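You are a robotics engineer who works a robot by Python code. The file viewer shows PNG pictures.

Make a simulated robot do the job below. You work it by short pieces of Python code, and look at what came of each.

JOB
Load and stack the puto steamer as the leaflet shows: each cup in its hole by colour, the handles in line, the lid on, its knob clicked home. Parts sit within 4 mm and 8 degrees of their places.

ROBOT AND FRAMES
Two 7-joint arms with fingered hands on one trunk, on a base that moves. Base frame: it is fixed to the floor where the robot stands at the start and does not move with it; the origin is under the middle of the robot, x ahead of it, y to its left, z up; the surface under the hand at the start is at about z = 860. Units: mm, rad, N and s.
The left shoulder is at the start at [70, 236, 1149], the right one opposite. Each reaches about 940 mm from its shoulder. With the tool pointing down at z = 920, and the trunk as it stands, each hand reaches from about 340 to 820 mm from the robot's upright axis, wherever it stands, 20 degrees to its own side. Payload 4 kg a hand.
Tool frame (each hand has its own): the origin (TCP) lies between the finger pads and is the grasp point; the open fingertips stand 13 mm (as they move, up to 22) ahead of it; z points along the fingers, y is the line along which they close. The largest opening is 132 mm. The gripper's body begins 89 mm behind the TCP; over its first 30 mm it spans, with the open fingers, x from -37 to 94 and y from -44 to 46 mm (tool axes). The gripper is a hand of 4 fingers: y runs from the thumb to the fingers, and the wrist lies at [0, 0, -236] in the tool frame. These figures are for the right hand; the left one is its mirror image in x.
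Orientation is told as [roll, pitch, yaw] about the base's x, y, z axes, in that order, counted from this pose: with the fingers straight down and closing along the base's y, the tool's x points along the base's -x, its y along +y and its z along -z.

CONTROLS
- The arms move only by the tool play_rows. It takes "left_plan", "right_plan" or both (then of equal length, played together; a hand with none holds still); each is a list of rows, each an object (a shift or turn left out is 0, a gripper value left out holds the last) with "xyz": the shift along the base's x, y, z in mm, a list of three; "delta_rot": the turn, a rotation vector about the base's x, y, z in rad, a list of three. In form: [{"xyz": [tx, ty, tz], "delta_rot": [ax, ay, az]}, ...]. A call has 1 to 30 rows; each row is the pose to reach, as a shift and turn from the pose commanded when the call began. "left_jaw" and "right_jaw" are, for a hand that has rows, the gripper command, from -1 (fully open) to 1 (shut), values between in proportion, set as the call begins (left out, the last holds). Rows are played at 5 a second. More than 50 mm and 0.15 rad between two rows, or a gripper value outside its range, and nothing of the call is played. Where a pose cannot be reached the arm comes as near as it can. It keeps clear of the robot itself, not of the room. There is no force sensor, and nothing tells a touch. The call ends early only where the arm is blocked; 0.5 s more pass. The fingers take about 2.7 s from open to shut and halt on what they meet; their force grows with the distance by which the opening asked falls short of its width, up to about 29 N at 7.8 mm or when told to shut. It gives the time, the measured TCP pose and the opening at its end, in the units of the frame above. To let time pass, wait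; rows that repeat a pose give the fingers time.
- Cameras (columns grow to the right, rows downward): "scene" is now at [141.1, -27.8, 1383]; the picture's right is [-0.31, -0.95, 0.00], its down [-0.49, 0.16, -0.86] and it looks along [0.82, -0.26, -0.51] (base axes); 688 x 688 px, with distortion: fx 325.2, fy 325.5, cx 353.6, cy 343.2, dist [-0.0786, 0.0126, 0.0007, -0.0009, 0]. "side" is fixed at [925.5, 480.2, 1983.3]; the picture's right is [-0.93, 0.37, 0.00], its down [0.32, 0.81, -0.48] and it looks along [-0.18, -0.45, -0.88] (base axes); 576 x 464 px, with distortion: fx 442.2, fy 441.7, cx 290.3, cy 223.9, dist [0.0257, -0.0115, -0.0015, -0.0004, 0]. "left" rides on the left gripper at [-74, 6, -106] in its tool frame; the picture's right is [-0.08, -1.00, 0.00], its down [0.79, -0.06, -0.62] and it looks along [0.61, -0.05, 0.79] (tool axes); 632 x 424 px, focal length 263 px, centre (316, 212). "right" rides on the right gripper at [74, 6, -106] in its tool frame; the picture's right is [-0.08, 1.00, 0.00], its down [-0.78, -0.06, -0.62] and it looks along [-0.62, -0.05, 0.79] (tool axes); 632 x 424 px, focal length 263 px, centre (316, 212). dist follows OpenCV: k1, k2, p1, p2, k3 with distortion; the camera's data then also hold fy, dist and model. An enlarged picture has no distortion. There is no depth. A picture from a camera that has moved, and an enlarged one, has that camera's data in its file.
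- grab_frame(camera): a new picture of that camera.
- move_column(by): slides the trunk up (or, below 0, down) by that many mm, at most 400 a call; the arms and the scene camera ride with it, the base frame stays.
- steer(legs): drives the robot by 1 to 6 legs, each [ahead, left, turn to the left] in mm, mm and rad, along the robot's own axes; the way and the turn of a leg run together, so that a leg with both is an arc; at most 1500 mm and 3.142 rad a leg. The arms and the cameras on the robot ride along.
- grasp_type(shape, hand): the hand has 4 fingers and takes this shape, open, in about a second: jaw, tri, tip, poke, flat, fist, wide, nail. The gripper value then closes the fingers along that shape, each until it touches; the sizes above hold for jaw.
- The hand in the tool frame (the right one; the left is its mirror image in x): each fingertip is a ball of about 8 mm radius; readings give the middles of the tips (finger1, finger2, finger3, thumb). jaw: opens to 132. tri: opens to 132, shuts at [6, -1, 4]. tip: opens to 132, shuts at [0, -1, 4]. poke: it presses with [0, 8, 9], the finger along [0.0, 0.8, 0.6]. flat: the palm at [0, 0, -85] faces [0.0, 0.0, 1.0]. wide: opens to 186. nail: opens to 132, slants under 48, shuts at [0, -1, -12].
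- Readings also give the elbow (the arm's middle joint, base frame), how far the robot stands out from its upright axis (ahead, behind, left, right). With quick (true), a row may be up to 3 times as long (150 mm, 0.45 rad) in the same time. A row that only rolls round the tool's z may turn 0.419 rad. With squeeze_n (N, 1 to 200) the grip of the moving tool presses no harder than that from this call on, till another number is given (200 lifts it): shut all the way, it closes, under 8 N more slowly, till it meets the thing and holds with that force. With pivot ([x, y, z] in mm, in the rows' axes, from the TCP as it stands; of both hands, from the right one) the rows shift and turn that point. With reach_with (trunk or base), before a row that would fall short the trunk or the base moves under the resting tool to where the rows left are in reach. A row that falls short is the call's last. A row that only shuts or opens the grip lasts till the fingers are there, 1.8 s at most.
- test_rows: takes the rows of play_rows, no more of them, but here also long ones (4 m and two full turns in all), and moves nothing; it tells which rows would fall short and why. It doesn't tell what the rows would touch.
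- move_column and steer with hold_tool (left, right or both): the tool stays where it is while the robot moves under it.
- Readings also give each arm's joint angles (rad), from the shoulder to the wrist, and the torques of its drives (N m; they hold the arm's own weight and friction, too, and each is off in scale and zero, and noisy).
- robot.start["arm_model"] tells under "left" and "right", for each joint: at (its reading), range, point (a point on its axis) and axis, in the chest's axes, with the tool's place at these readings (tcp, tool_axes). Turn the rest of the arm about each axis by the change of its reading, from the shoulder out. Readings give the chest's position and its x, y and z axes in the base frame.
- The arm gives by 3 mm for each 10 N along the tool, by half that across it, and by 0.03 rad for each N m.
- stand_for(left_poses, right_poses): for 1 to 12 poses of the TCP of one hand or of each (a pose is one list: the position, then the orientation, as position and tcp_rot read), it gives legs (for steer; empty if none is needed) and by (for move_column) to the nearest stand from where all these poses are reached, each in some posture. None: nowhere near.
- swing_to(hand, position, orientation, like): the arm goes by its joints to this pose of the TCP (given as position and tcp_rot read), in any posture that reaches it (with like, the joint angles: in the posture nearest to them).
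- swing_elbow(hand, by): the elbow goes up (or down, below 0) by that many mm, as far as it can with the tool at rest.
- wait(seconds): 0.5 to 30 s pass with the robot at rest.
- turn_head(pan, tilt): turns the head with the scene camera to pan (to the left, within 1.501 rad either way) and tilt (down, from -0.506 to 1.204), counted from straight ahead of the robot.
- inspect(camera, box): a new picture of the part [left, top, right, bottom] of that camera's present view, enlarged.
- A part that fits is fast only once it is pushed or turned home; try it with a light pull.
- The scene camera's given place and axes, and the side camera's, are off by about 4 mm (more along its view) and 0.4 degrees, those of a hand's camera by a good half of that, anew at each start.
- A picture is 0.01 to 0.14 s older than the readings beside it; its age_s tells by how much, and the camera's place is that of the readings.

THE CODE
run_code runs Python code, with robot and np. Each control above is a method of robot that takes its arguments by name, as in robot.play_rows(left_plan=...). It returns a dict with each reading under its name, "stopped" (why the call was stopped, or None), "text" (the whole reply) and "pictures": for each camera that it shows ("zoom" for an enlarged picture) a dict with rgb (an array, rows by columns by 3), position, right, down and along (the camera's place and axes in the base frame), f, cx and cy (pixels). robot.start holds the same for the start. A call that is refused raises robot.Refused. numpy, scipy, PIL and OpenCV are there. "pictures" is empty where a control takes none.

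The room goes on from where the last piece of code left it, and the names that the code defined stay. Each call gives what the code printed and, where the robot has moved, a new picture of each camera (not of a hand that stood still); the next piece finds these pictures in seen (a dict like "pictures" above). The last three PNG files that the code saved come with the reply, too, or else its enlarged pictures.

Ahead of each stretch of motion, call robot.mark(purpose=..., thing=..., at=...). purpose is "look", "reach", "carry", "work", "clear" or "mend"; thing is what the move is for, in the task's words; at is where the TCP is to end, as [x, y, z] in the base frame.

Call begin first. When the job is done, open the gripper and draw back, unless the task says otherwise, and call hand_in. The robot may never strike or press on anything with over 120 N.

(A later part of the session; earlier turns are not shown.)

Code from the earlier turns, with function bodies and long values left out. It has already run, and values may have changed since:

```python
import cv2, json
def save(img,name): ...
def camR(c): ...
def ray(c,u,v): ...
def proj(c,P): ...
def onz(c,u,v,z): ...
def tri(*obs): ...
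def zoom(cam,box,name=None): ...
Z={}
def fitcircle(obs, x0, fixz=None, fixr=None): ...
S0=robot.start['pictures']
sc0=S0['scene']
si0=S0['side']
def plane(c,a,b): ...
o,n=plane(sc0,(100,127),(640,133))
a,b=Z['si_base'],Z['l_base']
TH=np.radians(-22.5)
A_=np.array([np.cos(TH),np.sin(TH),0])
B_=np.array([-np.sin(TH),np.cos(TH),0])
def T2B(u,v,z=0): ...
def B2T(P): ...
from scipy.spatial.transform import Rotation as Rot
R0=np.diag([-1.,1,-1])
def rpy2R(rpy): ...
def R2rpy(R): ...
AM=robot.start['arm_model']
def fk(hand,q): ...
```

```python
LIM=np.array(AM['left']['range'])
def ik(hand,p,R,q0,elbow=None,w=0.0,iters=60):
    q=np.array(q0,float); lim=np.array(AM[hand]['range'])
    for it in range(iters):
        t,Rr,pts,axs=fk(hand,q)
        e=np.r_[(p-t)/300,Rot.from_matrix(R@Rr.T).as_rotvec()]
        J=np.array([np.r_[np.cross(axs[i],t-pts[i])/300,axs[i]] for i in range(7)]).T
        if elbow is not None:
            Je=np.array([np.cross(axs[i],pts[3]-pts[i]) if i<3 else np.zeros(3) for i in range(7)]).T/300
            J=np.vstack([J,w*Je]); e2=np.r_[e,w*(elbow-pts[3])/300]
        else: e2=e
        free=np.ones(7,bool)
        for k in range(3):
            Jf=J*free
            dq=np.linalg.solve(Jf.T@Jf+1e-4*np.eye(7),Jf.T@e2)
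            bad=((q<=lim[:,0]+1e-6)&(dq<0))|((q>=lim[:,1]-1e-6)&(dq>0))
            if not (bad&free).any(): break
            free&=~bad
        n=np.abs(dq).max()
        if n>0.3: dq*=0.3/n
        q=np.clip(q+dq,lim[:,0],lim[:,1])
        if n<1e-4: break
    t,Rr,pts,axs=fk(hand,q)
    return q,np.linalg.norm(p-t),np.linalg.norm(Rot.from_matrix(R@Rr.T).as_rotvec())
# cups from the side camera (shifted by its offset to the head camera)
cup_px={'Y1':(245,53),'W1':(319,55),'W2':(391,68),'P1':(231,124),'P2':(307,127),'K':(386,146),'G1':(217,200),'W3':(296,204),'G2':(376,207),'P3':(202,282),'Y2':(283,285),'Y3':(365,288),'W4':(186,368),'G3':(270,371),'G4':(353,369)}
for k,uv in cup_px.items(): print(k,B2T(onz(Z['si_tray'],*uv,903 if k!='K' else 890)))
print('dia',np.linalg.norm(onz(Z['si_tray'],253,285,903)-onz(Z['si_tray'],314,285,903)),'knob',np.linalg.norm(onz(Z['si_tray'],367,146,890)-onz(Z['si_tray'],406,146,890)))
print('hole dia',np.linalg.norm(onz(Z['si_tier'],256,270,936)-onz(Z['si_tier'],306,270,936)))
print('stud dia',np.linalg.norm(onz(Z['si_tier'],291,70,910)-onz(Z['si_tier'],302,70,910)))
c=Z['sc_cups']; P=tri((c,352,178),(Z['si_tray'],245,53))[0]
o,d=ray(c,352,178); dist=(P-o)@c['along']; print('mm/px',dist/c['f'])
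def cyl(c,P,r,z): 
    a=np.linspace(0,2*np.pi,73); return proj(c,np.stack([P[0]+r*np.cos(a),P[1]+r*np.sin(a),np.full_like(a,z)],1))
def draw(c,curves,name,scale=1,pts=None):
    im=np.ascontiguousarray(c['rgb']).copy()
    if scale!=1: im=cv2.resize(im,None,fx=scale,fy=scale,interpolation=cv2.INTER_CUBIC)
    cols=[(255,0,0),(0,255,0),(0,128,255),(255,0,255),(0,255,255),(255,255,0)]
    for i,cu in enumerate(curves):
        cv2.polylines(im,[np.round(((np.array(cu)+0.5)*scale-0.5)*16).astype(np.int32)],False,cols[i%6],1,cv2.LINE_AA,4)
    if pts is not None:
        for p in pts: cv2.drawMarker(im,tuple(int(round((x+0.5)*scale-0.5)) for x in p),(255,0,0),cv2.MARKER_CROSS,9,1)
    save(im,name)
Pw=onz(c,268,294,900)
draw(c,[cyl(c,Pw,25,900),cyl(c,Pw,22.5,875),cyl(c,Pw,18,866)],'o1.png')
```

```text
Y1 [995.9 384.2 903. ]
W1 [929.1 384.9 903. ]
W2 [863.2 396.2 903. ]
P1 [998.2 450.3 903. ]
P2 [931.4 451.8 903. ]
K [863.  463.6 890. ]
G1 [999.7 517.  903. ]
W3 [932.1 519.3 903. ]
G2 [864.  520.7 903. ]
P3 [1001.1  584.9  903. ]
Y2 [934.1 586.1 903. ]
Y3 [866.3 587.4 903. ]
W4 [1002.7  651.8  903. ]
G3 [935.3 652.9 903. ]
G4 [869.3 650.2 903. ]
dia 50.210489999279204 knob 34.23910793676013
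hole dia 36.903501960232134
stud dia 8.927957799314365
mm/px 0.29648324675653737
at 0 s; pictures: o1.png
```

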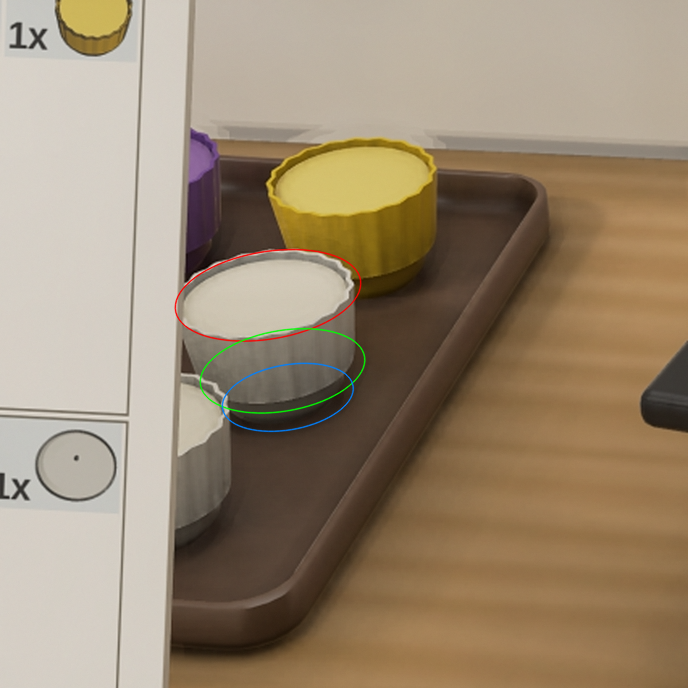

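```python
import time
def rod(k,a):
    K=np.array([[0,-k[2],k[1]],[k[2],0,-k[0]],[-k[1],k[0],0]]); return np.eye(3)+np.sin(a)*K+(1-np.cos(a))*K@K
_M={h:(np.array(AM[h]['point']),np.array(AM[h]['axis'])/np.linalg.norm(AM[h]['axis'],axis=1)[:,None],np.array(AM[h]['at']),np.array(AM[h]['tcp']),np.array(AM[h]['tool_axes']).T) for h in AM}
def fk(hand,q):
    P,Ax,at,tcp,TA=_M[hand]; R=np.eye(3);t=np.zeros(3);pts=np.zeros((7,3));axs=np.zeros((7,3))
    for i in range(7):
        p=R@P[i]+t; ax=R@Ax[i]; pts[i]=p;axs[i]=ax
        Q=rod(ax,q[i]-at[i]); R=Q@R; t=Q@(t-p)+p
    return R@tcp+t,R@TA,pts,axs
def Rz(a): return rod([0,0,1.],a)
# analytic family of postures: wrist point W, tool axis z, free angle phi of axis 6 round the tool axis
def postures(hand,W,zt,nphi=72):
    S=np.array([66.5,235.4 if hand=='left' else -235.5,0.5]); out=[]
    e1=np.cross(zt,[0,1.,0]); e1/=np.linalg.norm(e1); e2=np.cross(zt,e1)
    L1=np.hypot(32.3,347.3); L2=np.hypot(30.5,280.2); L3=78.5
    for phi in np.linspace(0,2*np.pi,nphi,endpoint=False):
        a6=np.cos(phi)*e1+np.sin(phi)*e2
        # axis5 normal to a6, link l3=a5 x a6 ; axis5 must lie in the plane of shoulder, elbow, P5
        b=np.cross(a6,zt); js=np.linspace(-2.007,2.007,161)
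        l3=np.cos(js)[:,None]*zt+np.sin(js)[:,None]*b
        a5=np.cross(l3,a6); P5=W-L3*l3; d=P5-S; D=np.linalg.norm(d,axis=1)
        out.append((phi,js,l3,a5,P5,D))
    return out
def chest2T(stand):
    u,v,h,z=stand; return Rz(h),np.array([u,v,z])
def segd(P,a,b):
    t=np.clip(((P-a)@(b-a))/((b-a)@(b-a)),0,1); return np.linalg.norm(P-(a+t[:,None]*(b-a)),axis=1)
def clear_T(P):
    # distance of points (table frame) to leaflet, shelf, walls
    uz=P[:,[0,2]]
    d=np.minimum(segd(uz,np.array([580,862.]),np.array([735,1130.])),segd(uz,np.array([778,862.]),np.array([735,1130.])))
    dv=np.maximum(0,np.maximum(295-P[:,1],P[:,1]-722)); dl=np.hypot(d,dv)
    ds=np.hypot(np.maximum(0,862-P[:,0]),np.maximum(0,1410-P[:,2]))
    dw=np.minimum(1072-P[:,0],P[:,1]+588)
    return dl,ds,dw
def armpts(hand,q,stand):
    Rc,tc=chest2T(stand); t,R,pts,axs=fk(hand,q)
    ch=[pts[1],pts[3],pts[4],pts[5]]; P=np.vstack([np.linspace(ch[i],ch[i+1],8) for i in range(3)])
    return P@Rc.T+tc
def toolR(yaw,tilt=None):
    R=Rz(yaw)@R0
    return R if tilt is None else Rot.from_rotvec(tilt).as_matrix()@R
def solveT(hand,stand,p,R,q0,elbow=None,w=0.02):
    Rc,tc=chest2T(stand)
    pc=Rc.T@(np.array(p,float)-tc); Rr=Rc.T@R
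    if elbow is not None:
        q,ep,er=ik(hand,pc,Rr,q0,elbow=np.array(elbow,float),w=0.1,iters=30); q0=q
    return ik(hand,pc,Rr,q0,iters=30)
qL=np.array(robot.start['left_joint angles']);qR=np.array(robot.start['right_joint angles'])
def rep(hand,stand,p,R,q0,elbow=None,tag=''):
    q,ep,er=solveT(hand,stand,p,R,q0,elbow)
    P=armpts(hand,q,stand); dl,ds,dw=clear_T(P)
    print(tag,hand,np.round(q,2).tolist(),'err %.0f %.2f'%(ep,er),'elbow',P[7].round(),'leaf %.0f shelf %.0f wall %.0f'%(dl.min(),ds.min(),dw.min()))
    return q
for stand in [(178,280,np.radians(-45),1300),(165,300,np.radians(-25),1300),(178,280,np.radians(-45),1380)]:
    print(stand)
    for p in [(1002,655,885),(996,388,885),(863,400,885),(869,655,885),(824,116,970),(891,116,970),(836,50,1020)]:
        rep('left',stand,p,toolR(np.radians(-135)),qL,elbow=[200,400,250],tag=str(p))
```

```text
(178, 280, np.float64(-0.7853981633974483), 1300)
(1002, 655, 885) left [2.97, 1.01, -2.57, 2.51, -1.47, 0.35, -3.0] err 545 0.62 elbow [ 636.  559. 1492.] leaf 272 shelf 226 wall 436
(996, 388, 885) left [1.87, 0.74, -2.57, 2.0, -1.37, -0.48, -3.0] err 192 0.81 elbow [ 734.  368. 1357.] leaf 72 shelf 138 wall 338
(863, 400, 885) left [1.86, 0.92, -2.57, 2.34, -1.41, -0.65, -3.0] err 143 0.61 elbow [ 736.  430. 1341.] leaf 85 shelf 143 wall 336
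(869, 655, 885) left [2.97, 1.01, -2.57, 2.51, -1.47, 0.48, -3.0] err 482 0.59 elbow [ 636.  559. 1492.] leaf 272 shelf 226 wall 436
(824, 116, 970) left [2.18, 0.4, -2.57, 1.99, -0.91, 0.05, -3.0] err 100 0.43 elbow [ 675.  285. 1468.] leaf 230 shelf 187 wall 397
(891, 116, 970) left [2.18, 0.55, -2.57, 2.02, -0.87, -0.11, -3.0] err 138 0.54 elbow [ 697.  330. 1454.] leaf 195 shelf 165 wall 375
(836, 50, 1020) left [2.26, 0.31, -2.57, 1.85, -0.83, 0.23, -3.0] err 102 0.43 elbow [ 651.  268. 1493.] leaf 286 shelf 211 wall 393
(165, 300, np.float64(-0.4363323129985824), 1300)
(1002, 655, 885) left [1.74, 0.6, -2.57, 1.98, -1.47, -0.73, -3.0] err 254 0.99 elbow [ 670.  525. 1327.] leaf 40 shelf 209 wall 402
(996, 388, 885) left [1.91, 0.15, -2.57, 1.63, -1.05, -0.08, -3.0] err 207 0.86 elbow [ 643.  376. 1393.] leaf 79 shelf 218 wall 359
(863, 400, 885) left [1.97, 0.19, -2.57, 1.99, -1.07, -0.2, -3.0] err 155 0.67 elbow [ 642.  392. 1412.] leaf 91 shelf 220 wall 430
(869, 655, 885) left [1.72, 0.76, -2.57, 2.23, -1.47, -0.85, -3.0] err 204 0.82 elbow [ 661.  578. 1315.] leaf 104 shelf 223 wall 411
(824, 116, 970) left [2.22, 0.02, -2.57, 1.77, -0.46, 0.25, -3.0] err 126 0.43 elbow [ 585.  351. 1490.] leaf 196 shelf 251 wall 411
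(891, 116, 970) left [2.16, 0.04, -2.57, 1.64, -0.49, 0.28, -3.0] err 149 0.53 elbow [ 599.  355. 1473.] leaf 190 shelf 225 wall 370
(836, 50, 1020) left [2.17, -0.22, -2.57, 1.29, -0.54, 0.72, -3.0] err 121 0.42 elbow [ 550.  279. 1469.] leaf 311 shelf 207 wall 371
(178, 280, np.float64(-0.7853981633974483), 1380)
(1002, 655, 885) left [2.97, 1.07, -2.57, 2.51, -1.47, 0.34, -3.0] err 589 0.62 elbow [ 641.  568. 1556.] leaf 341 shelf 221 wall 431
(996, 388, 885) left [1.69, 0.67, -2.57, 1.83, -1.26, -0.52, -3.0] err 191 0.83 elbow [ 735.  342. 1389.] leaf 75 shelf 128 wall 337
(863, 400, 885) left [1.65, 0.83, -2.57, 2.17, -1.28, -0.75, -3.0] err 144 0.63 elbow [ 740.  396. 1374.] leaf 93 shelf 127 wall 332
(869, 655, 885) left [2.97, 1.07, -2.57, 2.51, -1.47, 0.47, -3.0] err 530 0.59 elbow [ 641.  568. 1556.] leaf 341 shelf 221 wall 431
(824, 116, 970) left [1.99, 0.37, -2.57, 1.9, -0.89, -0.07, -3.0] err 99 0.44 elbow [ 690.  257. 1492.] leaf 236 shelf 172 wall 382
(891, 116, 970) left [2.0, 0.52, -2.57, 1.94, -0.84, -0.22, -3.0] err 136 0.55 elbow [ 710.  304. 1486.] leaf 202 shelf 152 wall 362
(836, 50, 1020) left [2.09, 0.35, -2.57, 1.84, -0.79, 0.05, -3.0] err 103 0.44 elbow [ 676.  259. 1525.] leaf 278 shelf 186 wall 396
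at 0 s; pictures: none, as the robot has not moved
```

```python
rng=np.random.default_rng(0)
def ik5(hand,p,zt,q0,iters=40):
    q=np.array(q0,float); lim=np.array(AM[hand]['range'])
    for it in range(iters):
        t,Rr,pts,axs=fk(hand,q); z=Rr[:,2]
        e=np.r_[(p-t)/300,zt-z]
        J=np.hstack([np.cross(axs,t-pts)/300,np.cross(axs,z)]).T; J[:,6]=0
        free=np.ones(7,bool)
        for k in range(3):
            Jf=J*free; dq=np.linalg.solve(Jf.T@Jf+1e-4*np.eye(7),Jf.T@e)
            bad=((q<=lim[:,0]+1e-6)&(dq<0))|((q>=lim[:,1]-1e-6)&(dq>0))
            if not (bad&free).any(): break
            free&=~bad
        n=np.abs(dq).max()
        if n>0.4: dq*=0.4/n
        q=np.clip(q+dq,lim[:,0],lim[:,1])
        if n<1e-4: break
    t,Rr,pts,axs=fk(hand,q)
    return q,np.linalg.norm(p-t)+300*np.linalg.norm(zt-Rr[:,2])
def fam(hand,stand,p,zt=(0,0,-1),n=60,show=10):
    Rc,tc=chest2T(stand); pc=Rc.T@(np.array(p,float)-tc); z=Rc.T@np.array(zt,float); lim=np.array(AM[hand]['range']); sols=[]
    for i in range(n):
        q0=lim[:,0]+(lim[:,1]-lim[:,0])*rng.random(7); q0[6]=0
        q,e=ik5(hand,pc,z,q0)
        if e<1:
            P=armpts(hand,q,stand); dl,ds,dw=clear_T(P); R=Rc@fk(hand,q)[1]
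            sols.append((P[7][2],q,P[7],dl.min(),ds.min(),np.degrees(R2rpy(R)[2])))
    sols.sort(key=lambda s:s[0]); print(hand,p,len(sols))
    for i in sorted(set(np.linspace(0,len(sols)-1,min(show,len(sols))).astype(int))):
        s=sols[i]; print('   ',np.round(s[1][:6],2).tolist(),'elb',s[2].round(),'leaf %.0f shelf %.0f yaw0 %.0f'%s[3:])
    return sols
for stand in [(178,280,np.radians(-45),1300)]:
    for p in [(1002,655,885),(996,388,885),(863,400,885),(824,116,970)]:
        fam('left',stand,p,n=80,show=14)
```

```text
left (1002, 655, 885) 28
    [0.51, 0.86, 0.91, 0.67, 0.19, -1.64] elb [ 673.  511. 1128.] leaf 12 shelf 289 yaw0 -58
    [0.54, 0.86, 0.88, 0.65, 0.31, -1.63] elb [ 677.  509. 1132.] leaf 16 shelf 289 yaw0 -52
    [0.5, 0.97, 0.98, 0.5, -0.64, -1.56] elb [ 675.  543. 1157.] leaf 20 shelf 277 yaw0 -100
    [0.51, 1.0, 0.95, 0.46, -0.69, -1.53] elb [ 677.  546. 1164.] leaf 26 shelf 272 yaw0 -103
    [0.75, 0.92, 0.76, 0.4, 0.75, -1.49] elb [ 701.  498. 1175.] leaf 38 shelf 260 yaw0 -28
    [1.09, 1.06, -2.45, 0.04, -0.8, 1.19] elb [ 709.  495. 1193.] leaf 58 shelf 239 yaw0 155
    [1.23, 1.11, -2.47, 0.19, -0.83, 1.08] elb [ 714.  505. 1221.] leaf 83 shelf 219 yaw0 157
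    [1.27, 1.13, -2.49, 0.24, -0.83, 1.05] elb [ 715.  508. 1228.] leaf 90 shelf 214 yaw0 157
    [1.29, 1.14, -2.5, 0.26, -0.82, 1.03] elb [ 715.  511. 1232.] leaf 94 shelf 211 yaw0 156
    [1.01, 1.02, 0.72, 0.06, 0.81, -1.26] elb [ 716.  509. 1235.] leaf 94 shelf 214 yaw0 -24
    [1.32, 1.15, -2.52, 0.29, -0.82, 1.02] elb [ 715.  513. 1236.] leaf 97 shelf 208 yaw0 156
    [0.82, 1.17, 0.47, 0.05, -0.8, -1.25] elb [ 698.  553. 1237.] leaf 87 shelf 221 yaw0 -110
    [1.35, 1.16, -2.55, 0.32, -0.8, 1.0] elb [ 715.  516. 1242.] leaf 102 shelf 204 yaw0 155
    [1.37, 1.17, -2.57, 0.35, -0.79, 0.99] elb [ 715.  518. 1245.] leaf 105 shelf 202 yaw0 154
left (996, 388, 885) 44
    [0.55, 0.47, 0.63, 1.12, -0.01, -1.84] elb [ 642.  395. 1058.] leaf 13 shelf 289 yaw0 -91
    [0.55, 0.48, 0.59, 1.12, 0.12, -1.84] elb [ 642.  396. 1058.] leaf 13 shelf 289 yaw0 -86
    [0.55, 0.48, 0.57, 1.12, 0.2, -1.84] elb [ 643.  397. 1059.] leaf 13 shelf 289 yaw0 -82
    [0.58, 0.46, 0.74, 1.1, -0.38, -1.84] elb [ 646.  391. 1062.] leaf 12 shelf 289 yaw0 -108
    [0.65, 0.49, 0.84, 0.99, -0.84, -1.85] elb [ 660.  391. 1078.] leaf 3 shelf 289 yaw0 -129
    [0.66, 0.56, 0.27, 0.9, 1.06, -1.85] elb [ 670.  394. 1091.] leaf 3 shelf 289 yaw0 -42
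    [1.16, 1.03, -1.11, 0.61, -1.46, -0.21] elb [ 728.  463. 1234.] leaf 104 shelf 192 yaw0 163
    [1.41, 0.46, 1.74, 0.67, 1.4, -0.01] elb [ 727.  320. 1248.] leaf 115 shelf 184 yaw0 20
    [1.53, 0.47, 2.0, 0.8, 1.24, 0.26] elb [ 730.  318. 1276.] leaf 139 shelf 167 yaw0 30
    [1.57, 0.47, 2.08, 0.84, 1.18, 0.34] elb [ 731.  319. 1286.] leaf 147 shelf 161 yaw0 34
    [1.65, 1.05, -2.24, 0.88, -1.11, 0.4] elb [ 734.  465. 1296.] leaf 153 shelf 155 yaw0 140
    [1.76, 1.02, -2.51, 0.95, -0.96, 0.51] elb [ 735.  460. 1315.] leaf 163 shelf 144 yaw0 133
    [1.79, 1.01, -2.57, 0.96, -0.92, 0.53] elb [ 735.  458. 1319.] leaf 165 shelf 142 yaw0 131
    [1.85, 0.59, 2.57, 1.07, 0.53, 0.67] elb [ 733.  352. 1352.] leaf 175 shelf 126 yaw0 66
left (863, 400, 885) 50
    [0.34, 1.37, -0.45, 1.56, -1.47, -0.19] elb [ 669.  600. 1233.] leaf 91 shelf 207 yaw0 132
    [0.34, 1.37, -0.45, 1.56, -1.47, -0.18] elb [ 669.  600. 1233.] leaf 91 shelf 207 yaw0 132
    [0.56, 1.43, -0.75, 1.58, -1.39, -0.12] elb [ 673.  600. 1253.] leaf 103 shelf 201 yaw0 130
    [1.07, 1.47, -1.34, 1.6, -1.3, -0.06] elb [ 677.  598. 1275.] leaf 114 shelf 194 yaw0 128
    [1.35, 1.47, -1.66, 1.6, -1.27, -0.03] elb [ 679.  596. 1284.] leaf 117 shelf 190 yaw0 128
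    [1.98, 1.43, -2.38, 1.62, -1.17, 0.04] elb [ 684.  589. 1308.] leaf 125 shelf 180 yaw0 125
    [-1.06, 1.72, 0.64, 1.63, -1.15, 0.05] elb [ 685.  587. 1314.] leaf 125 shelf 178 yaw0 124
    [1.7, 0.16, 2.05, 1.64, 1.06, 0.1] elb [ 689.  220. 1332.] leaf 125 shelf 169 yaw0 58
    [1.82, 0.22, 2.17, 1.67, 0.9, 0.18] elb [ 695.  240. 1365.] leaf 125 shelf 154 yaw0 63
    [-0.75, 2.18, -0.2, 1.72, -0.49, 0.31] elb [ 704.  494. 1422.] leaf 120 shelf 130 yaw0 105
    [2.16, 0.53, 2.56, 1.73, 0.24, 0.35] elb [ 707.  353. 1441.] leaf 118 shelf 124 yaw0 83
    [-0.95, 2.56, -0.54, 1.73, 0.15, 0.35] elb [ 708.  370. 1444.] leaf 117 shelf 123 yaw0 85
    [-0.94, 2.55, -0.53, 1.73, 0.13, 0.35] elb [ 708.  375. 1445.] leaf 117 shelf 123 yaw0 86
    [-0.88, 2.47, -0.45, 1.74, -0.02, 0.36] elb [ 708.  404. 1446.] leaf 117 shelf 122 yaw0 91
left (824, 116, 970) 40
    [1.63, 0.83, -1.73, 1.45, -1.47, 0.06] elb [ 740.  384. 1312.] leaf 176 shelf 132 yaw0 100
    [1.64, 0.83, -1.74, 1.45, -1.46, 0.06] elb [ 740.  384. 1313.] leaf 177 shelf 133 yaw0 100
    [1.71, 0.82, -1.86, 1.46, -1.4, 0.11] elb [ 739.  383. 1328.] leaf 185 shelf 132 yaw0 98
    [1.76, -0.39, 1.94, 1.49, 1.29, 0.2] elb [ 549.   93. 1353.] leaf 214 shelf 134 yaw0 18
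    [1.87, -0.35, 2.12, 1.53, 1.14, 0.3] elb [ 555.  103. 1384.] leaf 214 shelf 137 yaw0 22
    [-1.15, 2.43, 0.79, 1.54, -1.09, 0.33] elb [ 726.  364. 1394.] leaf 214 shelf 123 yaw0 90
    [-1.15, 2.43, 0.79, 1.54, -1.09, 0.33] elb [ 726.  364. 1394.] leaf 214 shelf 123 yaw0 90
    [1.91, -0.32, 2.2, 1.54, 1.06, 0.34] elb [ 559.  109. 1398.] leaf 214 shelf 139 yaw0 24
    [2.08, 0.64, -2.54, 1.57, -0.93, 0.41] elb [ 715.  349. 1420.] leaf 214 shelf 124 yaw0 86
    [2.09, 0.63, -2.57, 1.57, -0.9, 0.42] elb [ 713.  347. 1424.] leaf 214 shelf 125 yaw0 85
    [-1.03, 2.54, 0.52, 1.58, -0.85, 0.44] elb [ 710.  342. 1431.] leaf 214 shelf 125 yaw0 83
    [-1.0, 2.57, 0.47, 1.59, -0.8, 0.46] elb [ 705.  336. 1438.] leaf 214 shelf 126 yaw0 82
    [-1.0, 2.57, 0.47, 1.59, -0.8, 0.46] elb [ 705.  336. 1438.] leaf 214 shelf 126 yaw0 82
    [2.11, -0.16, 2.57, 1.61, 0.65, 0.5] elb [ 585.  154. 1455.] leaf 212 shelf 142 yaw0 36
at 0 s; pictures: none, as the robot has not moved
```

```python
D=np.radians
def pair(stand,pl,yl,pr,yr,ql,qr):
    ql=rep('left',stand,pl,toolR(D(yl)),ql,elbow=[250,300,300]); qr=rep('right',stand,pr,toolR(D(yr)),qr,elbow=[250,-300,300])
    A=armpts('left',ql,stand);B=armpts('right',qr,stand)
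    print('      arm gap %.0f'%np.linalg.norm(A[:,None]-B[None],axis=2).min(), 'j5 L',A[15].round(),'R',B[15].round())
    return ql,qr
for st in [(170,-10,D(-37),1270),(170,-10,D(-37),1200)]:
    print(st)
    for z in (1040,962,912): pair(st,(921,-195,z),0,(667,-195,z),0,qL,qR)
for st in [(170,100,D(-10),1270)]:
    print(st)
    for z in (1075,985): pair(st,(847,241,z),79.5,(801,-9,z),79.5,qL,qR)
for st in [(170,350,D(-50),1270),(170,350,D(-50),1310)]:
    print(st)
    for p,y in [((1002,655,885),45),((996,388,885),45),((996,388,950),45),((863,400,885),45),((869,655,885),45),((836,182,970),79.5),((887,138,1080),19.5),((812,50,1020),79.5)]:
        rep('left',st,p,toolR(D(y)),qL,elbow=[250,300,300],tag=str(p))
```

```text
(170, -10, np.float64(-0.6457718232379019), 1270)
 left [1.84, 0.14, -2.57, 0.52, -1.3, 0.95, -2.12] err 0 0.00 elbow [ 656.  -41. 1340.] leaf 376 shelf 88 wall 152
 right [2.28, -0.4, -2.35, 1.32, -0.58, 0.86, 1.26] err 0 0.00 elbow [ 375. -264. 1456.] leaf 516 shelf 236 wall 324
      arm gap 122 j5 L [ 866. -228. 1322.] R [ 610. -177. 1327.]
 left [1.8, 0.21, -2.57, 0.7, -1.03, 0.84, -1.88] err 0 0.00 elbow [ 670.  -22. 1323.] leaf 358 shelf 149 wall 151
 right [2.06, -0.4, -2.31, 1.27, -0.74, 0.69, 1.15] err 0 0.00 elbow [ 402. -284. 1399.] leaf 498 shelf 283 wall 304
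      arm gap 149 j5 L [ 865. -213. 1250.] R [ 622. -175. 1259.]
 left [1.7, 0.21, -2.57, 0.66, -0.95, 0.81, -1.84] err 0 0.00 elbow [ 672.  -26. 1291.] leaf 349 shelf 187 wall 151
 right [1.9, -0.4, -2.29, 1.2, -0.84, 0.58, 1.06] err 0 0.00 elbow [ 416. -293. 1353.] leaf 488 shelf 304 wall 295
      arm gap 146 j5 L [ 866. -210. 1202.] R [ 630. -174. 1214.]
(170, -10, np.float64(-0.6457718232379019), 1200)
 left [1.99, 0.16, -2.57, 0.63, -1.31, 0.99, -2.12] err 16 0.06 elbow [ 648.  -27. 1319.] leaf 355 shelf 94 wall 165
 right [2.36, -0.37, -2.26, 1.26, -0.74, 0.97, 1.15] err 0 0.00 elbow [ 358. -264. 1411.] leaf 515 shelf 236 wall 324
      arm gap 115 j5 L [ 850. -224. 1317.] R [ 608. -168. 1320.]
 left [1.85, 0.16, -2.57, 0.57, -1.25, 0.94, -2.07] err 0 0.00 elbow [ 659.  -36. 1272.] leaf 345 shelf 164 wall 151
 right [2.26, -0.4, -2.35, 1.32, -0.6, 0.84, 1.25] err 0 0.00 elbow [ 378. -266. 1381.] leaf 499 shelf 288 wall 322
      arm gap 128 j5 L [ 865. -225. 1245.] R [ 611. -177. 1251.]
 left [1.82, 0.21, -2.57, 0.7, -1.07, 0.86, -1.91] err 0 0.00 elbow [ 668.  -23. 1262.] leaf 333 shelf 200 wall 151
 right [2.12, -0.4, -2.32, 1.29, -0.7, 0.73, 1.18] err 0 0.00 elbow [ 396. -279. 1345.] leaf 490 shelf 317 wall 309
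      arm gap 147 j5 L [ 865. -215. 1199.] R [ 619. -175. 1207.]
(170, 100, np.float64(-0.17453292519943295), 1270)
 left [2.22, 0.31, -2.57, 1.29, -0.99, 0.79, -0.68] err 0 0.00 elbow [ 571.  359. 1453.] leaf 220 shelf 77 wall 225
 right [2.18, -0.21, -2.57, 1.09, -0.71, 1.01, -0.11] err 0 0.00 elbow [ 497. -107. 1441.] leaf 359 shelf 116 wall 271
      arm gap 214 j5 L [ 798.  215. 1367.] R [ 738.   10. 1353.]
 left [2.07, 0.33, -2.57, 1.32, -0.87, 0.65, -0.6] err 0 0.00 elbow [ 594.  363. 1409.] leaf 154 shelf 139 wall 225
 right [2.02, -0.2, -2.57, 1.09, -0.68, 0.85, -0.09] err 0 0.00 elbow [ 519. -112. 1394.] leaf 320 shelf 180 wall 271
      arm gap 223 j5 L [ 804.  222. 1284.] R [ 744.    7. 1273.]
(170, 350, np.float64(-0.8726646259971648), 1270)
(1002, 655, 885) left [2.97, 1.32, -2.57, 2.51, -1.47, 0.12, -0.38] err 524 0.36 elbow [ 675.  631. 1368.] leaf 212 shelf 191 wall 397
(996, 388, 885) left [1.87, 1.02, -2.56, 0.98, -1.01, 0.52, -1.46] err 0 0.00 elbow [ 738.  486. 1303.] leaf 156 shelf 151 wall 76
(996, 388, 950) left [2.03, 1.04, -2.56, 1.0, -1.18, 0.51, -1.54] err 0 0.00 elbow [ 733.  497. 1332.] leaf 192 shelf 114 wall 76
(863, 400, 885) left [1.34, 1.47, -1.55, 1.62, -1.37, -0.03, -1.33] err 0 0.00 elbow [ 697.  621. 1256.] leaf 108 shelf 198 wall 207
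(869, 655, 885) left [2.97, 1.05, -2.57, 2.51, -1.47, 0.49, -0.34] err 451 0.15 elbow [ 655.  595. 1450.] leaf 244 shelf 207 wall 417
(836, 182, 970) left [2.17, 0.77, -2.57, 1.57, -1.03, 0.42, -0.18] err 0 0.00 elbow [ 717.  422. 1398.] leaf 170 shelf 125 wall 236
(887, 138, 1080) left [2.2, 0.56, -2.57, 1.17, -1.21, 0.72, -1.46] err 0 0.00 elbow [ 691.  361. 1429.] leaf 279 shelf 43 wall 185
(812, 50, 1020) left [2.12, 0.4, -2.57, 1.29, -0.96, 0.69, -0.04] err 0 0.00 elbow [ 671.  303. 1420.] leaf 266 shelf 136 wall 260
(170, 350, np.float64(-0.8726646259971648), 1310)
(1002, 655, 885) left [2.97, 1.11, -2.57, 2.28, -1.47, 0.41, -0.52] err 555 0.18 elbow [ 661.  604. 1473.] leaf 292 shelf 183 wall 393
(996, 388, 885) left [1.75, 1.0, -2.57, 0.94, -0.89, 0.54, -1.4] err 0 0.00 elbow [ 741.  475. 1322.] leaf 168 shelf 139 wall 76
(996, 388, 950) left [1.93, 1.03, -2.56, 0.99, -1.08, 0.51, -1.49] err 0 0.00 elbow [ 736.  491. 1355.] leaf 208 shelf 102 wall 76
(863, 400, 885) left [2.08, 1.36, -2.56, 1.62, -1.07, 0.08, -1.26] err 0 0.00 elbow [ 709.  597. 1331.] leaf 125 shelf 161 wall 209
(869, 655, 885) left [2.97, 1.08, -2.57, 2.51, -1.47, 0.48, -0.35] err 473 0.13 elbow [ 658.  599. 1481.] leaf 277 shelf 204 wall 414
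(836, 182, 970) left [2.09, 0.77, -2.57, 1.55, -0.96, 0.38, -0.17] err 0 0.00 elbow [ 723.  413. 1417.] leaf 170 shelf 115 wall 236
(887, 138, 1080) left [2.15, 0.59, -2.57, 1.21, -1.13, 0.67, -1.4] err 0 0.00 elbow [ 699.  363. 1453.] leaf 287 shelf 39 wall 185
(812, 50, 1020) left [2.05, 0.4, -2.57, 1.29, -0.91, 0.63, -0.01] err 0 0.00 elbow [ 679.  298. 1440.] leaf 276 shelf 131 wall 260
at 0 s; pictures: none, as the robot has not moved
```

```python
Z['sc_sh']=zoom('scene',[200,100,310,210])
Z['si_sh']=zoom('side',[140,70,230,142])
Z['sc_w']=zoom('scene',[270,0,450,180])
```

```text
at 0 s; pictures: 025_zoom.png, 026_zoom.png, 027_zoom.png
```

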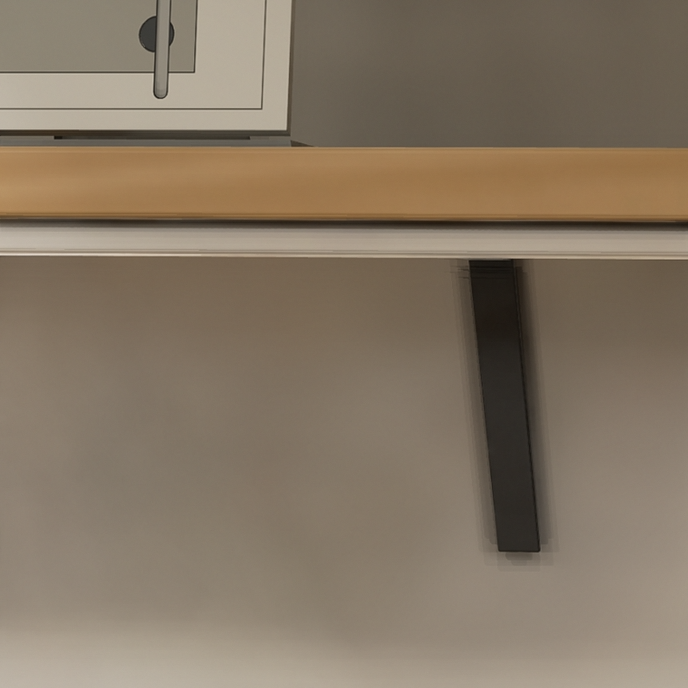

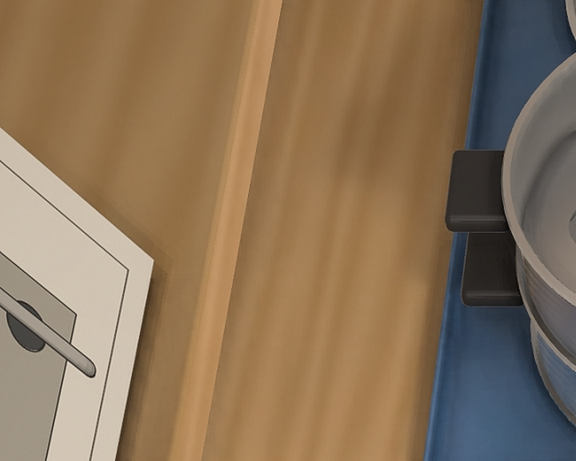

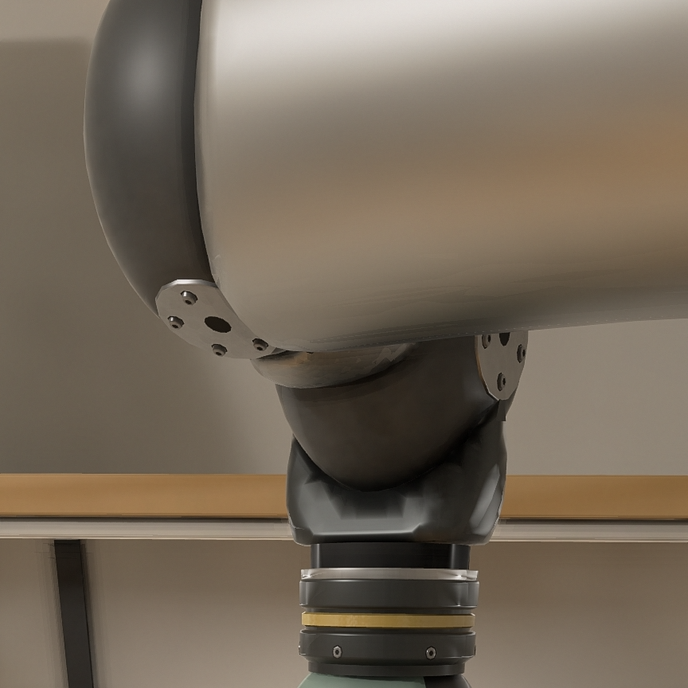

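```python
def linept(c1,a,b,c2,uv):
    o,n=plane(c1,a,b);o2,d=ray(c2,*uv);return o2+d*((o-o2)@n)/(d@n)
print('bottom edge',[B2T(linept(Z['sc_sh'],(0,218),(680,221),Z['si_sh'],uv)) for uv in [(282,5),(203,455)]])
print('top edge',[B2T(linept(Z['sc_sh'],(0,147),(680,148),Z['si_sh'],uv)) for uv in [(252,5),(172,455)]])
def onu(c,uv,u):
    o,d=ray(c,*uv); t=(u-o@A_)/(d@A_); return B2T(o+t*d)
print('bar bottom',[onu(Z['sc_sh'],(340,257),u) for u in (880,920,960)])
print('bracket foot',onu(Z['sc_sh'],(520,550),1070),'top',[onu(Z['sc_sh'],(490,260),u) for u in (900,950)])
print('other brackets',onu(sc0,(562,195),1070),onu(sc0,(46,192),1070))
ch=np.array(robot.start['chest position']);CA=np.array(robot.start['chest axes']).T
for h,q in (('left',qL),('right',qR)):
    t,R,pts,axs=fk(h,q); P=pts@CA.T+ch; print(h,P[3:].round(), proj(Z['sc_w'],P[3:]).round())
    a=np.linspace(0,2*np.pi,37)
    def ball(c,Pc,r):
        d=Pc-c['position'];d/=np.linalg.norm(d);e1=np.cross(d,[0,0,1]);e1/=np.linalg.norm(e1);e2=np.cross(d,e1)
        return proj(c,Pc+r*(np.cos(a)[:,None]*e1+np.sin(a)[:,None]*e2))
    if h=='right': draw(Z['sc_w'],[ball(Z['sc_w'],P[4],50),ball(Z['sc_w'],P[5],40)],'o1.png')
    else: draw(Z['si_arms'],[ball(Z['si_arms'],P[4],50),ball(Z['si_arms'],P[5],40)],'o2.png')
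```

```text
bottom edge [array([ 871.1,  180.6, 1422.6]), array([ 869.4,  341. , 1423.6])]
top edge [array([ 871.9,  203.3, 1443. ]), array([ 869.8,  357.7, 1443.9])]
bar bottom [array([ 880. ,  292.3, 1412.9]), array([ 920. ,  306.6, 1414.6]), array([ 960. ,  320.9, 1416.2])]
bracket foot [1070.   292.6 1304.9] top [array([ 900. ,  244.5, 1412.7]), array([ 950. ,  258.7, 1414.7])]
other brackets [1070.  -441.6 1302. ] [1070.  1030.8 1310.9]
left [[ 213.  331. 1453.]
 [ 399.  119. 1465.]
 [ 457.  156. 1427.]
 [ 457.  156. 1372.]] [[ 5707.  1807.]
 [-1477.  -190.]
 [-1229.   305.]
 [-1026.   660.]]
right [[ 237. -256. 1454.]
 [ 482. -119. 1474.]
 [ 527. -178. 1449.]
 [ 527. -178. 1394.]] [[2274. -265.]
 [ 243.  154.]
 [ 399.  342.]
 [ 392.  558.]]
at 0 s; pictures: o2.png, o1.png
```

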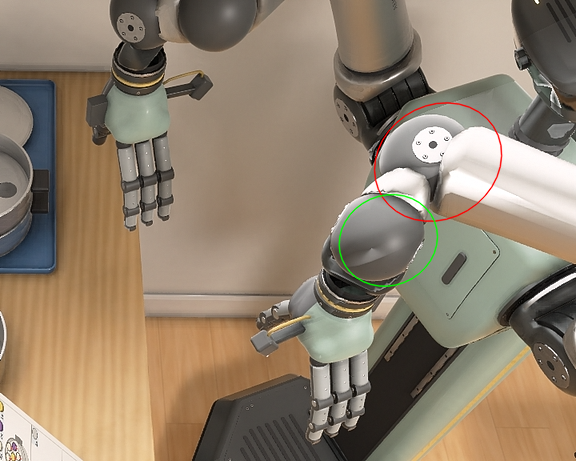

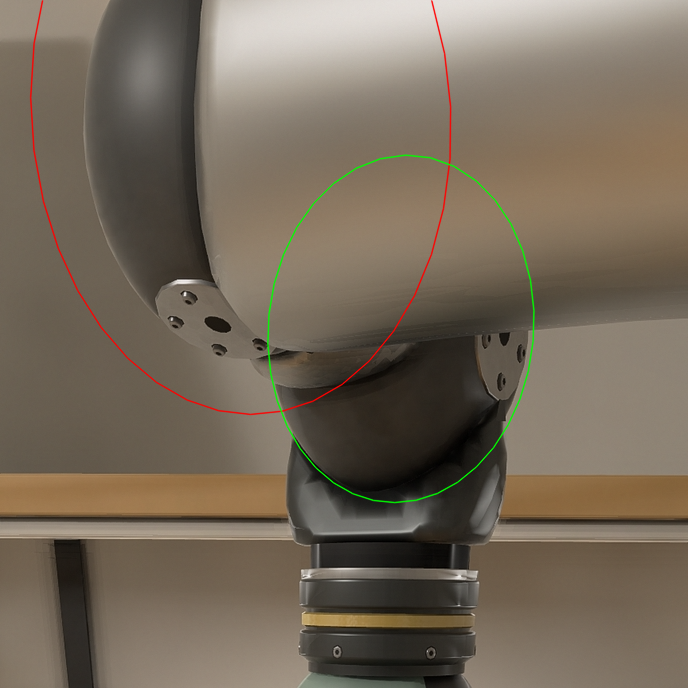

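```python
ST=dict(robot.start)
def upd(r,show=True):
    for k,v in r.items():
        if k not in('pictures','text'): ST[k]=v
    if r.get('stopped'): print('STOPPED:',r['stopped'])
    return r
def pose(h): return np.array(ST[h+'_position'],float),rpy2R(ST[h+'_tcp_rot'])
def standT():
    x,y,hd=ST['robot x, y, heading']; p=B2T([x,y,0]); return (p[0],p[1],hd-TH,ST['chest position'][2])
def armT(h):
    t,R,pts,axs=fk(h,ST[h+'_joint angles']); P=pts@np.array(ST['chest axes'])+np.array(ST['chest position'])
    ch=[P[1],P[3],P[4],P[5]]; return B2T(np.vstack([np.linspace(ch[i],ch[i+1],8) for i in range(3)]))
def status(hs=('left','right')):
    s=standT(); print('t %.1f stand u %.0f v %.0f h %.1f chest %.0f'%(ST['clock'],s[0],s[1],np.degrees(s[2]),s[3]))
    for h in hs:
        p,R=pose(h); rpy=np.degrees(R2rpy(Rz(-TH)@R)); P=armT(h); dl,ds,dw=clear_T(P)
        print(' ',h,B2T(p),'rpyT',rpy,'open',ST[h+'_opening'],'q',np.round(ST[h+'_joint angles'],2).tolist(),'elb',P[7].round(),'leaf %.0f shelf %.0f wall %.0f'%(dl.min(),ds.min(),dw.min()))
robot.mark(purpose='reach',thing='first tier, by its two handles',at=T2B(667,-195,962).round().tolist())
r=upd(robot.grasp_type(shape='tip',hand='left'))
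r=upd(robot.grasp_type(shape='tip',hand='right')); print(r['text'])
r=upd(robot.move_column(by=120,hold_tool='both')); print(r['text'])
status()
```

```text
clock: 1.8
left_position: [459.7, 154.8, 1188.8]
left_tcp_rot: [-0.001, 0.002, 0.0]
left_opening: 132.1
left_shape: tip
left_fingertips: [[-23.2, 101.4, -11.6], [1.4, 73.9, 5.4], [23.0, 102.6, -11.7], [-0.1, -76.0, 4.0]]
left_joint angles: [2.759, 0.344, -2.21, 1.663, -1.463, 1.059, -2.143]
left_joint torques: [19.29, -0.54, 5.24, -8.54, 0.0, -0.04, -0.12]
left_elbow: [213.8, 327.8, 1452.9]
right_position: [530.6, -178.1, 1211.6]
right_tcp_rot: [-0.001, 0.004, 0.001]
right_opening: 131.8
right_shape: tip
right_fingertips: [[22.2, 100.1, -10.3], [0.9, 74.3, 5.5], [-22.3, 100.3, -10.2], [0.4, -75.8, 4.0]]
right_joint angles: [2.717, 0.113, -2.532, 1.309, -1.463, 1.243, 0.649]
right_joint torques: [15.68, 1.81, 2.18, -6.43, 0.18, 0.02, 0.04]
right_elbow: [238.3, -256.0, 1456.1]
trunk travel left (down, up): [-628.0, 312.0]
robot x, y, heading: [-0.1, 2.7, 0.002]
stands out: [585.0, 288.0, 408.0, 334.0]
chest position: [4.2, 1.5, 1148.3]
chest axes: [[1.0, 0.0, -0.0031], [0.0, 1.0, -0.0001], [0.0031, 0.0001, 1.0]]
head pan, tilt: [-0.312, 0.536]
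clock: 4.3
left_position: [460.1, 155.9, 1188.2]
left_tcp_rot: [-0.001, 0.003, 0.0]
left_opening: 132.1
left_shape: tip
left_fingertips: [[-23.2, 101.4, -11.6], [1.4, 73.9, 5.4], [23.0, 102.6, -11.7], [-0.1, -76.0, 4.0]]
left_joint angles: [2.553, 0.508, -2.121, 1.957, -1.258, 0.766, -1.812]
left_joint torques: [21.58, -2.84, 7.22, -7.13, -0.09, 0.05, -0.16]
left_elbow: [261.7, 379.7, 1523.8]
right_position: [531.2, -177.3, 1211.7]
right_tcp_rot: [-0.001, 0.004, 0.001]
right_opening: 131.7
right_shape: tip
right_fingertips: [[23.0, 102.1, -11.7], [0.9, 74.3, 5.5], [-22.9, 101.6, -11.7], [0.4, -75.8, 4.0]]
right_joint angles: [2.541, 0.389, -2.274, 1.653, -1.283, 0.846, 1.063]
right_joint torques: [17.12, -0.48, 5.07, -6.18, 0.05, 0.09, 0.04]
right_elbow: [273.1, -345.3, 1527.2]
trunk travel left (down, up): [-748.0, 192.0]
robot x, y, heading: [-0.1, 2.7, 0.002]
stands out: [585.0, 288.0, 459.0, 427.0]
chest position: [3.4, -0.9, 1269.1]
chest axes: [[1.0, 0.0, -0.0032], [0.0, 1.0, -0.0001], [0.0032, 0.0001, 1.0]]
head pan, tilt: [-0.312, 0.536]
t 4.3 stand u -1 v 2 h 22.6 chest 1269
  left [ 365.4  320.1 1188.2] rpyT [-0.1  0.2 22.5] open 132.1 q [2.55, 0.51, -2.12, 1.96, -1.26, 0.77, -1.81] elb [  94.  450. 1524.] leaf 476 shelf 500 wall 710
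  right [ 558.6   39.5 1211.7] rpyT [-0.1  0.2 22.6] open 131.7 q [2.54, 0.39, -2.27, 1.65, -1.28, 0.85, 1.06] elb [ 385. -215. 1531.] leaf 449 shelf 308 wall 373
at 4 s; pictures: scene, side
```

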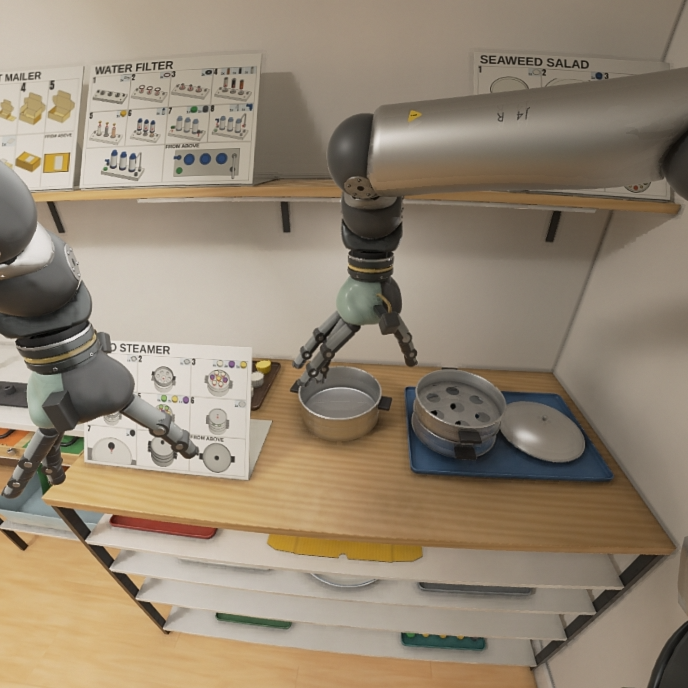

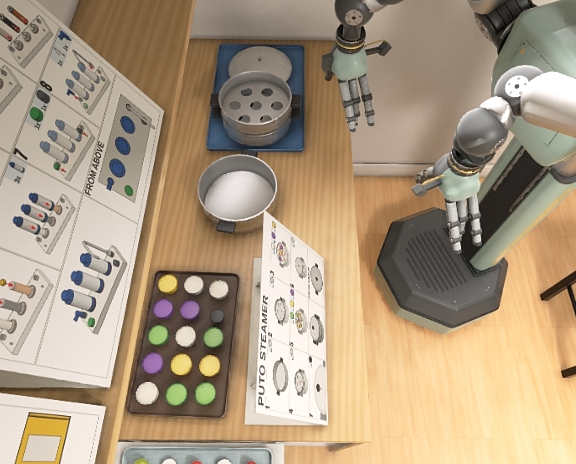

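```python
def leg_to(u,v,hdeg):
    s=standT(); th=D(hdeg)-s[2]; d=(Rz(-s[2])@np.array([u-s[0],v-s[1],0]))
    k=1 if abs(th)<1e-6 else np.sin(th/2)/(th/2)
    b=Rz(-th/2)@d/k
    return [float(b[0]),float(b[1]),float(th)]
lg=leg_to(166,0,-36); print(lg)
r=upd(robot.steer(legs=[lg])); print(r['text']); status()
```

```text
[173.75125733938964, 17.804365404726944, -1.0230176124166828]
clock: 7.5
left_position: [524.7, -379.4, 1189.5]
left_tcp_rot: [0.0, -0.001, -1.024]
left_opening: 132.1
left_shape: tip
left_fingertips: [[-23.2, 101.4, -11.6], [1.4, 73.9, 5.4], [23.0, 102.6, -11.7], [-0.1, -76.0, 4.0]]
left_joint angles: [2.553, 0.508, -2.121, 1.955, -1.258, 0.766, -1.81]
left_joint torques: [20.18, -3.43, 7.23, -7.23, 0.07, -0.18, -0.17]
left_elbow: [614.3, -95.3, 1524.1]
right_position: [275.5, -613.7, 1212.9]
right_tcp_rot: [-0.002, 0.002, -1.026]
right_opening: 131.7
right_shape: tip
right_fingertips: [[23.0, 102.1, -11.7], [0.9, 74.3, 5.5], [-22.9, 101.6, -11.7], [0.4, -75.8, 4.0]]
right_joint angles: [2.541, 0.391, -2.276, 1.651, -1.283, 0.848, 1.061]
right_joint torques: [15.82, -0.48, 5.67, -5.67, 0.15, 0.01, -0.02]
right_elbow: [-1.0, -480.6, 1531.9]
trunk travel left (down, up): [-749.0, 191.0]
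robot x, y, heading: [152.8, -66.9, -1.027]
stands out: [584.0, 288.0, 459.0, 426.0]
chest position: [157.4, -70.8, 1269.0]
chest axes: [[0.5182, -0.8552, -0.0028], [0.8552, 0.5182, -0.0005], [0.0018, -0.0021, 1.0]]
head pan, tilt: [-0.312, 0.536]
t 7.5 stand u 167 v -3 h -36.3 chest 1269
  left [ 629.9 -149.7 1189.5] rpyT [ -0.   -0.1 -36.2] open 132.1 q [2.55, 0.51, -2.12, 1.96, -1.26, 0.77, -1.81] elb [ 604.  151. 1523.] leaf 393 shelf 233 wall 440
  right [ 489.4 -461.6 1212.9] rpyT [ -0.1   0.1 -36.3] open 131.7 q [2.54, 0.39, -2.28, 1.65, -1.28, 0.85, 1.06] elb [ 185. -444. 1530.] leaf 824 shelf 375 wall 129
at 7 s; pictures: scene, right, left, side
```

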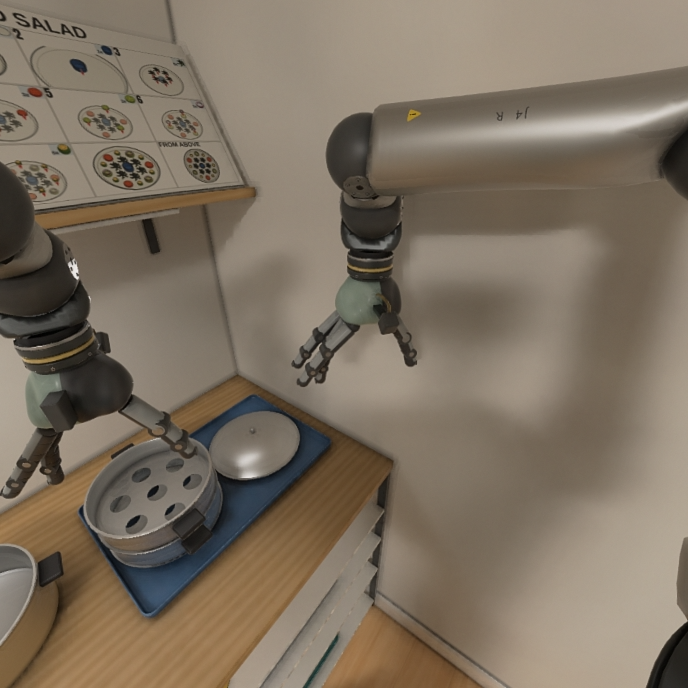

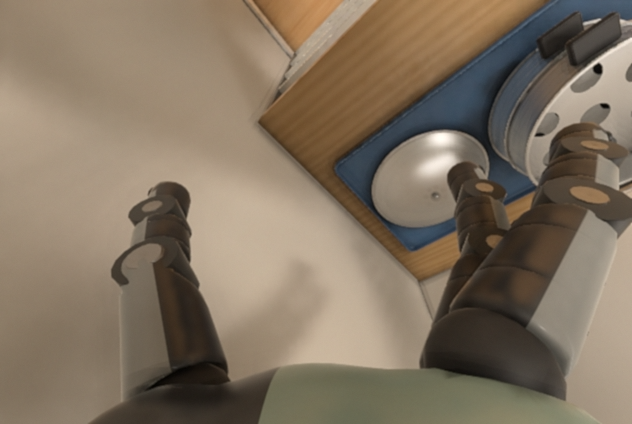

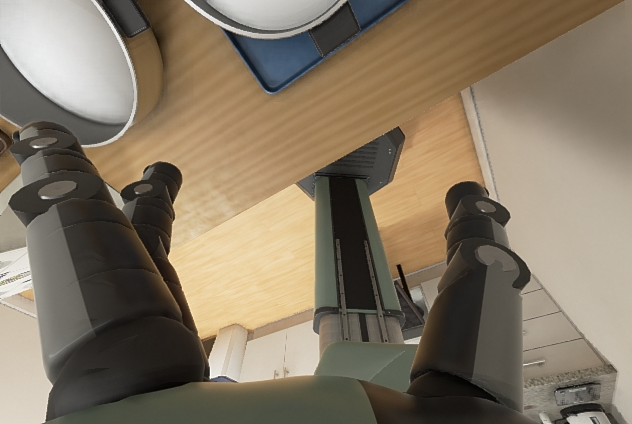

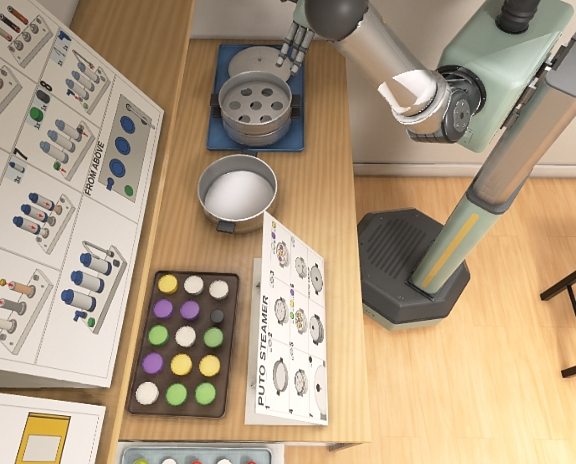

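```python
Z['sc2_tier']=zoom('scene',[75,425,230,580])
Z['r2_tier']=zoom('right',[480,5,632,140])
Z['sc2_lid']=zoom('scene',[200,390,315,505])
Z['r2_lid']=None
```

```text
at 7 s; pictures: 034_zoom.png, 035_zoom.png, 036_zoom.png
```

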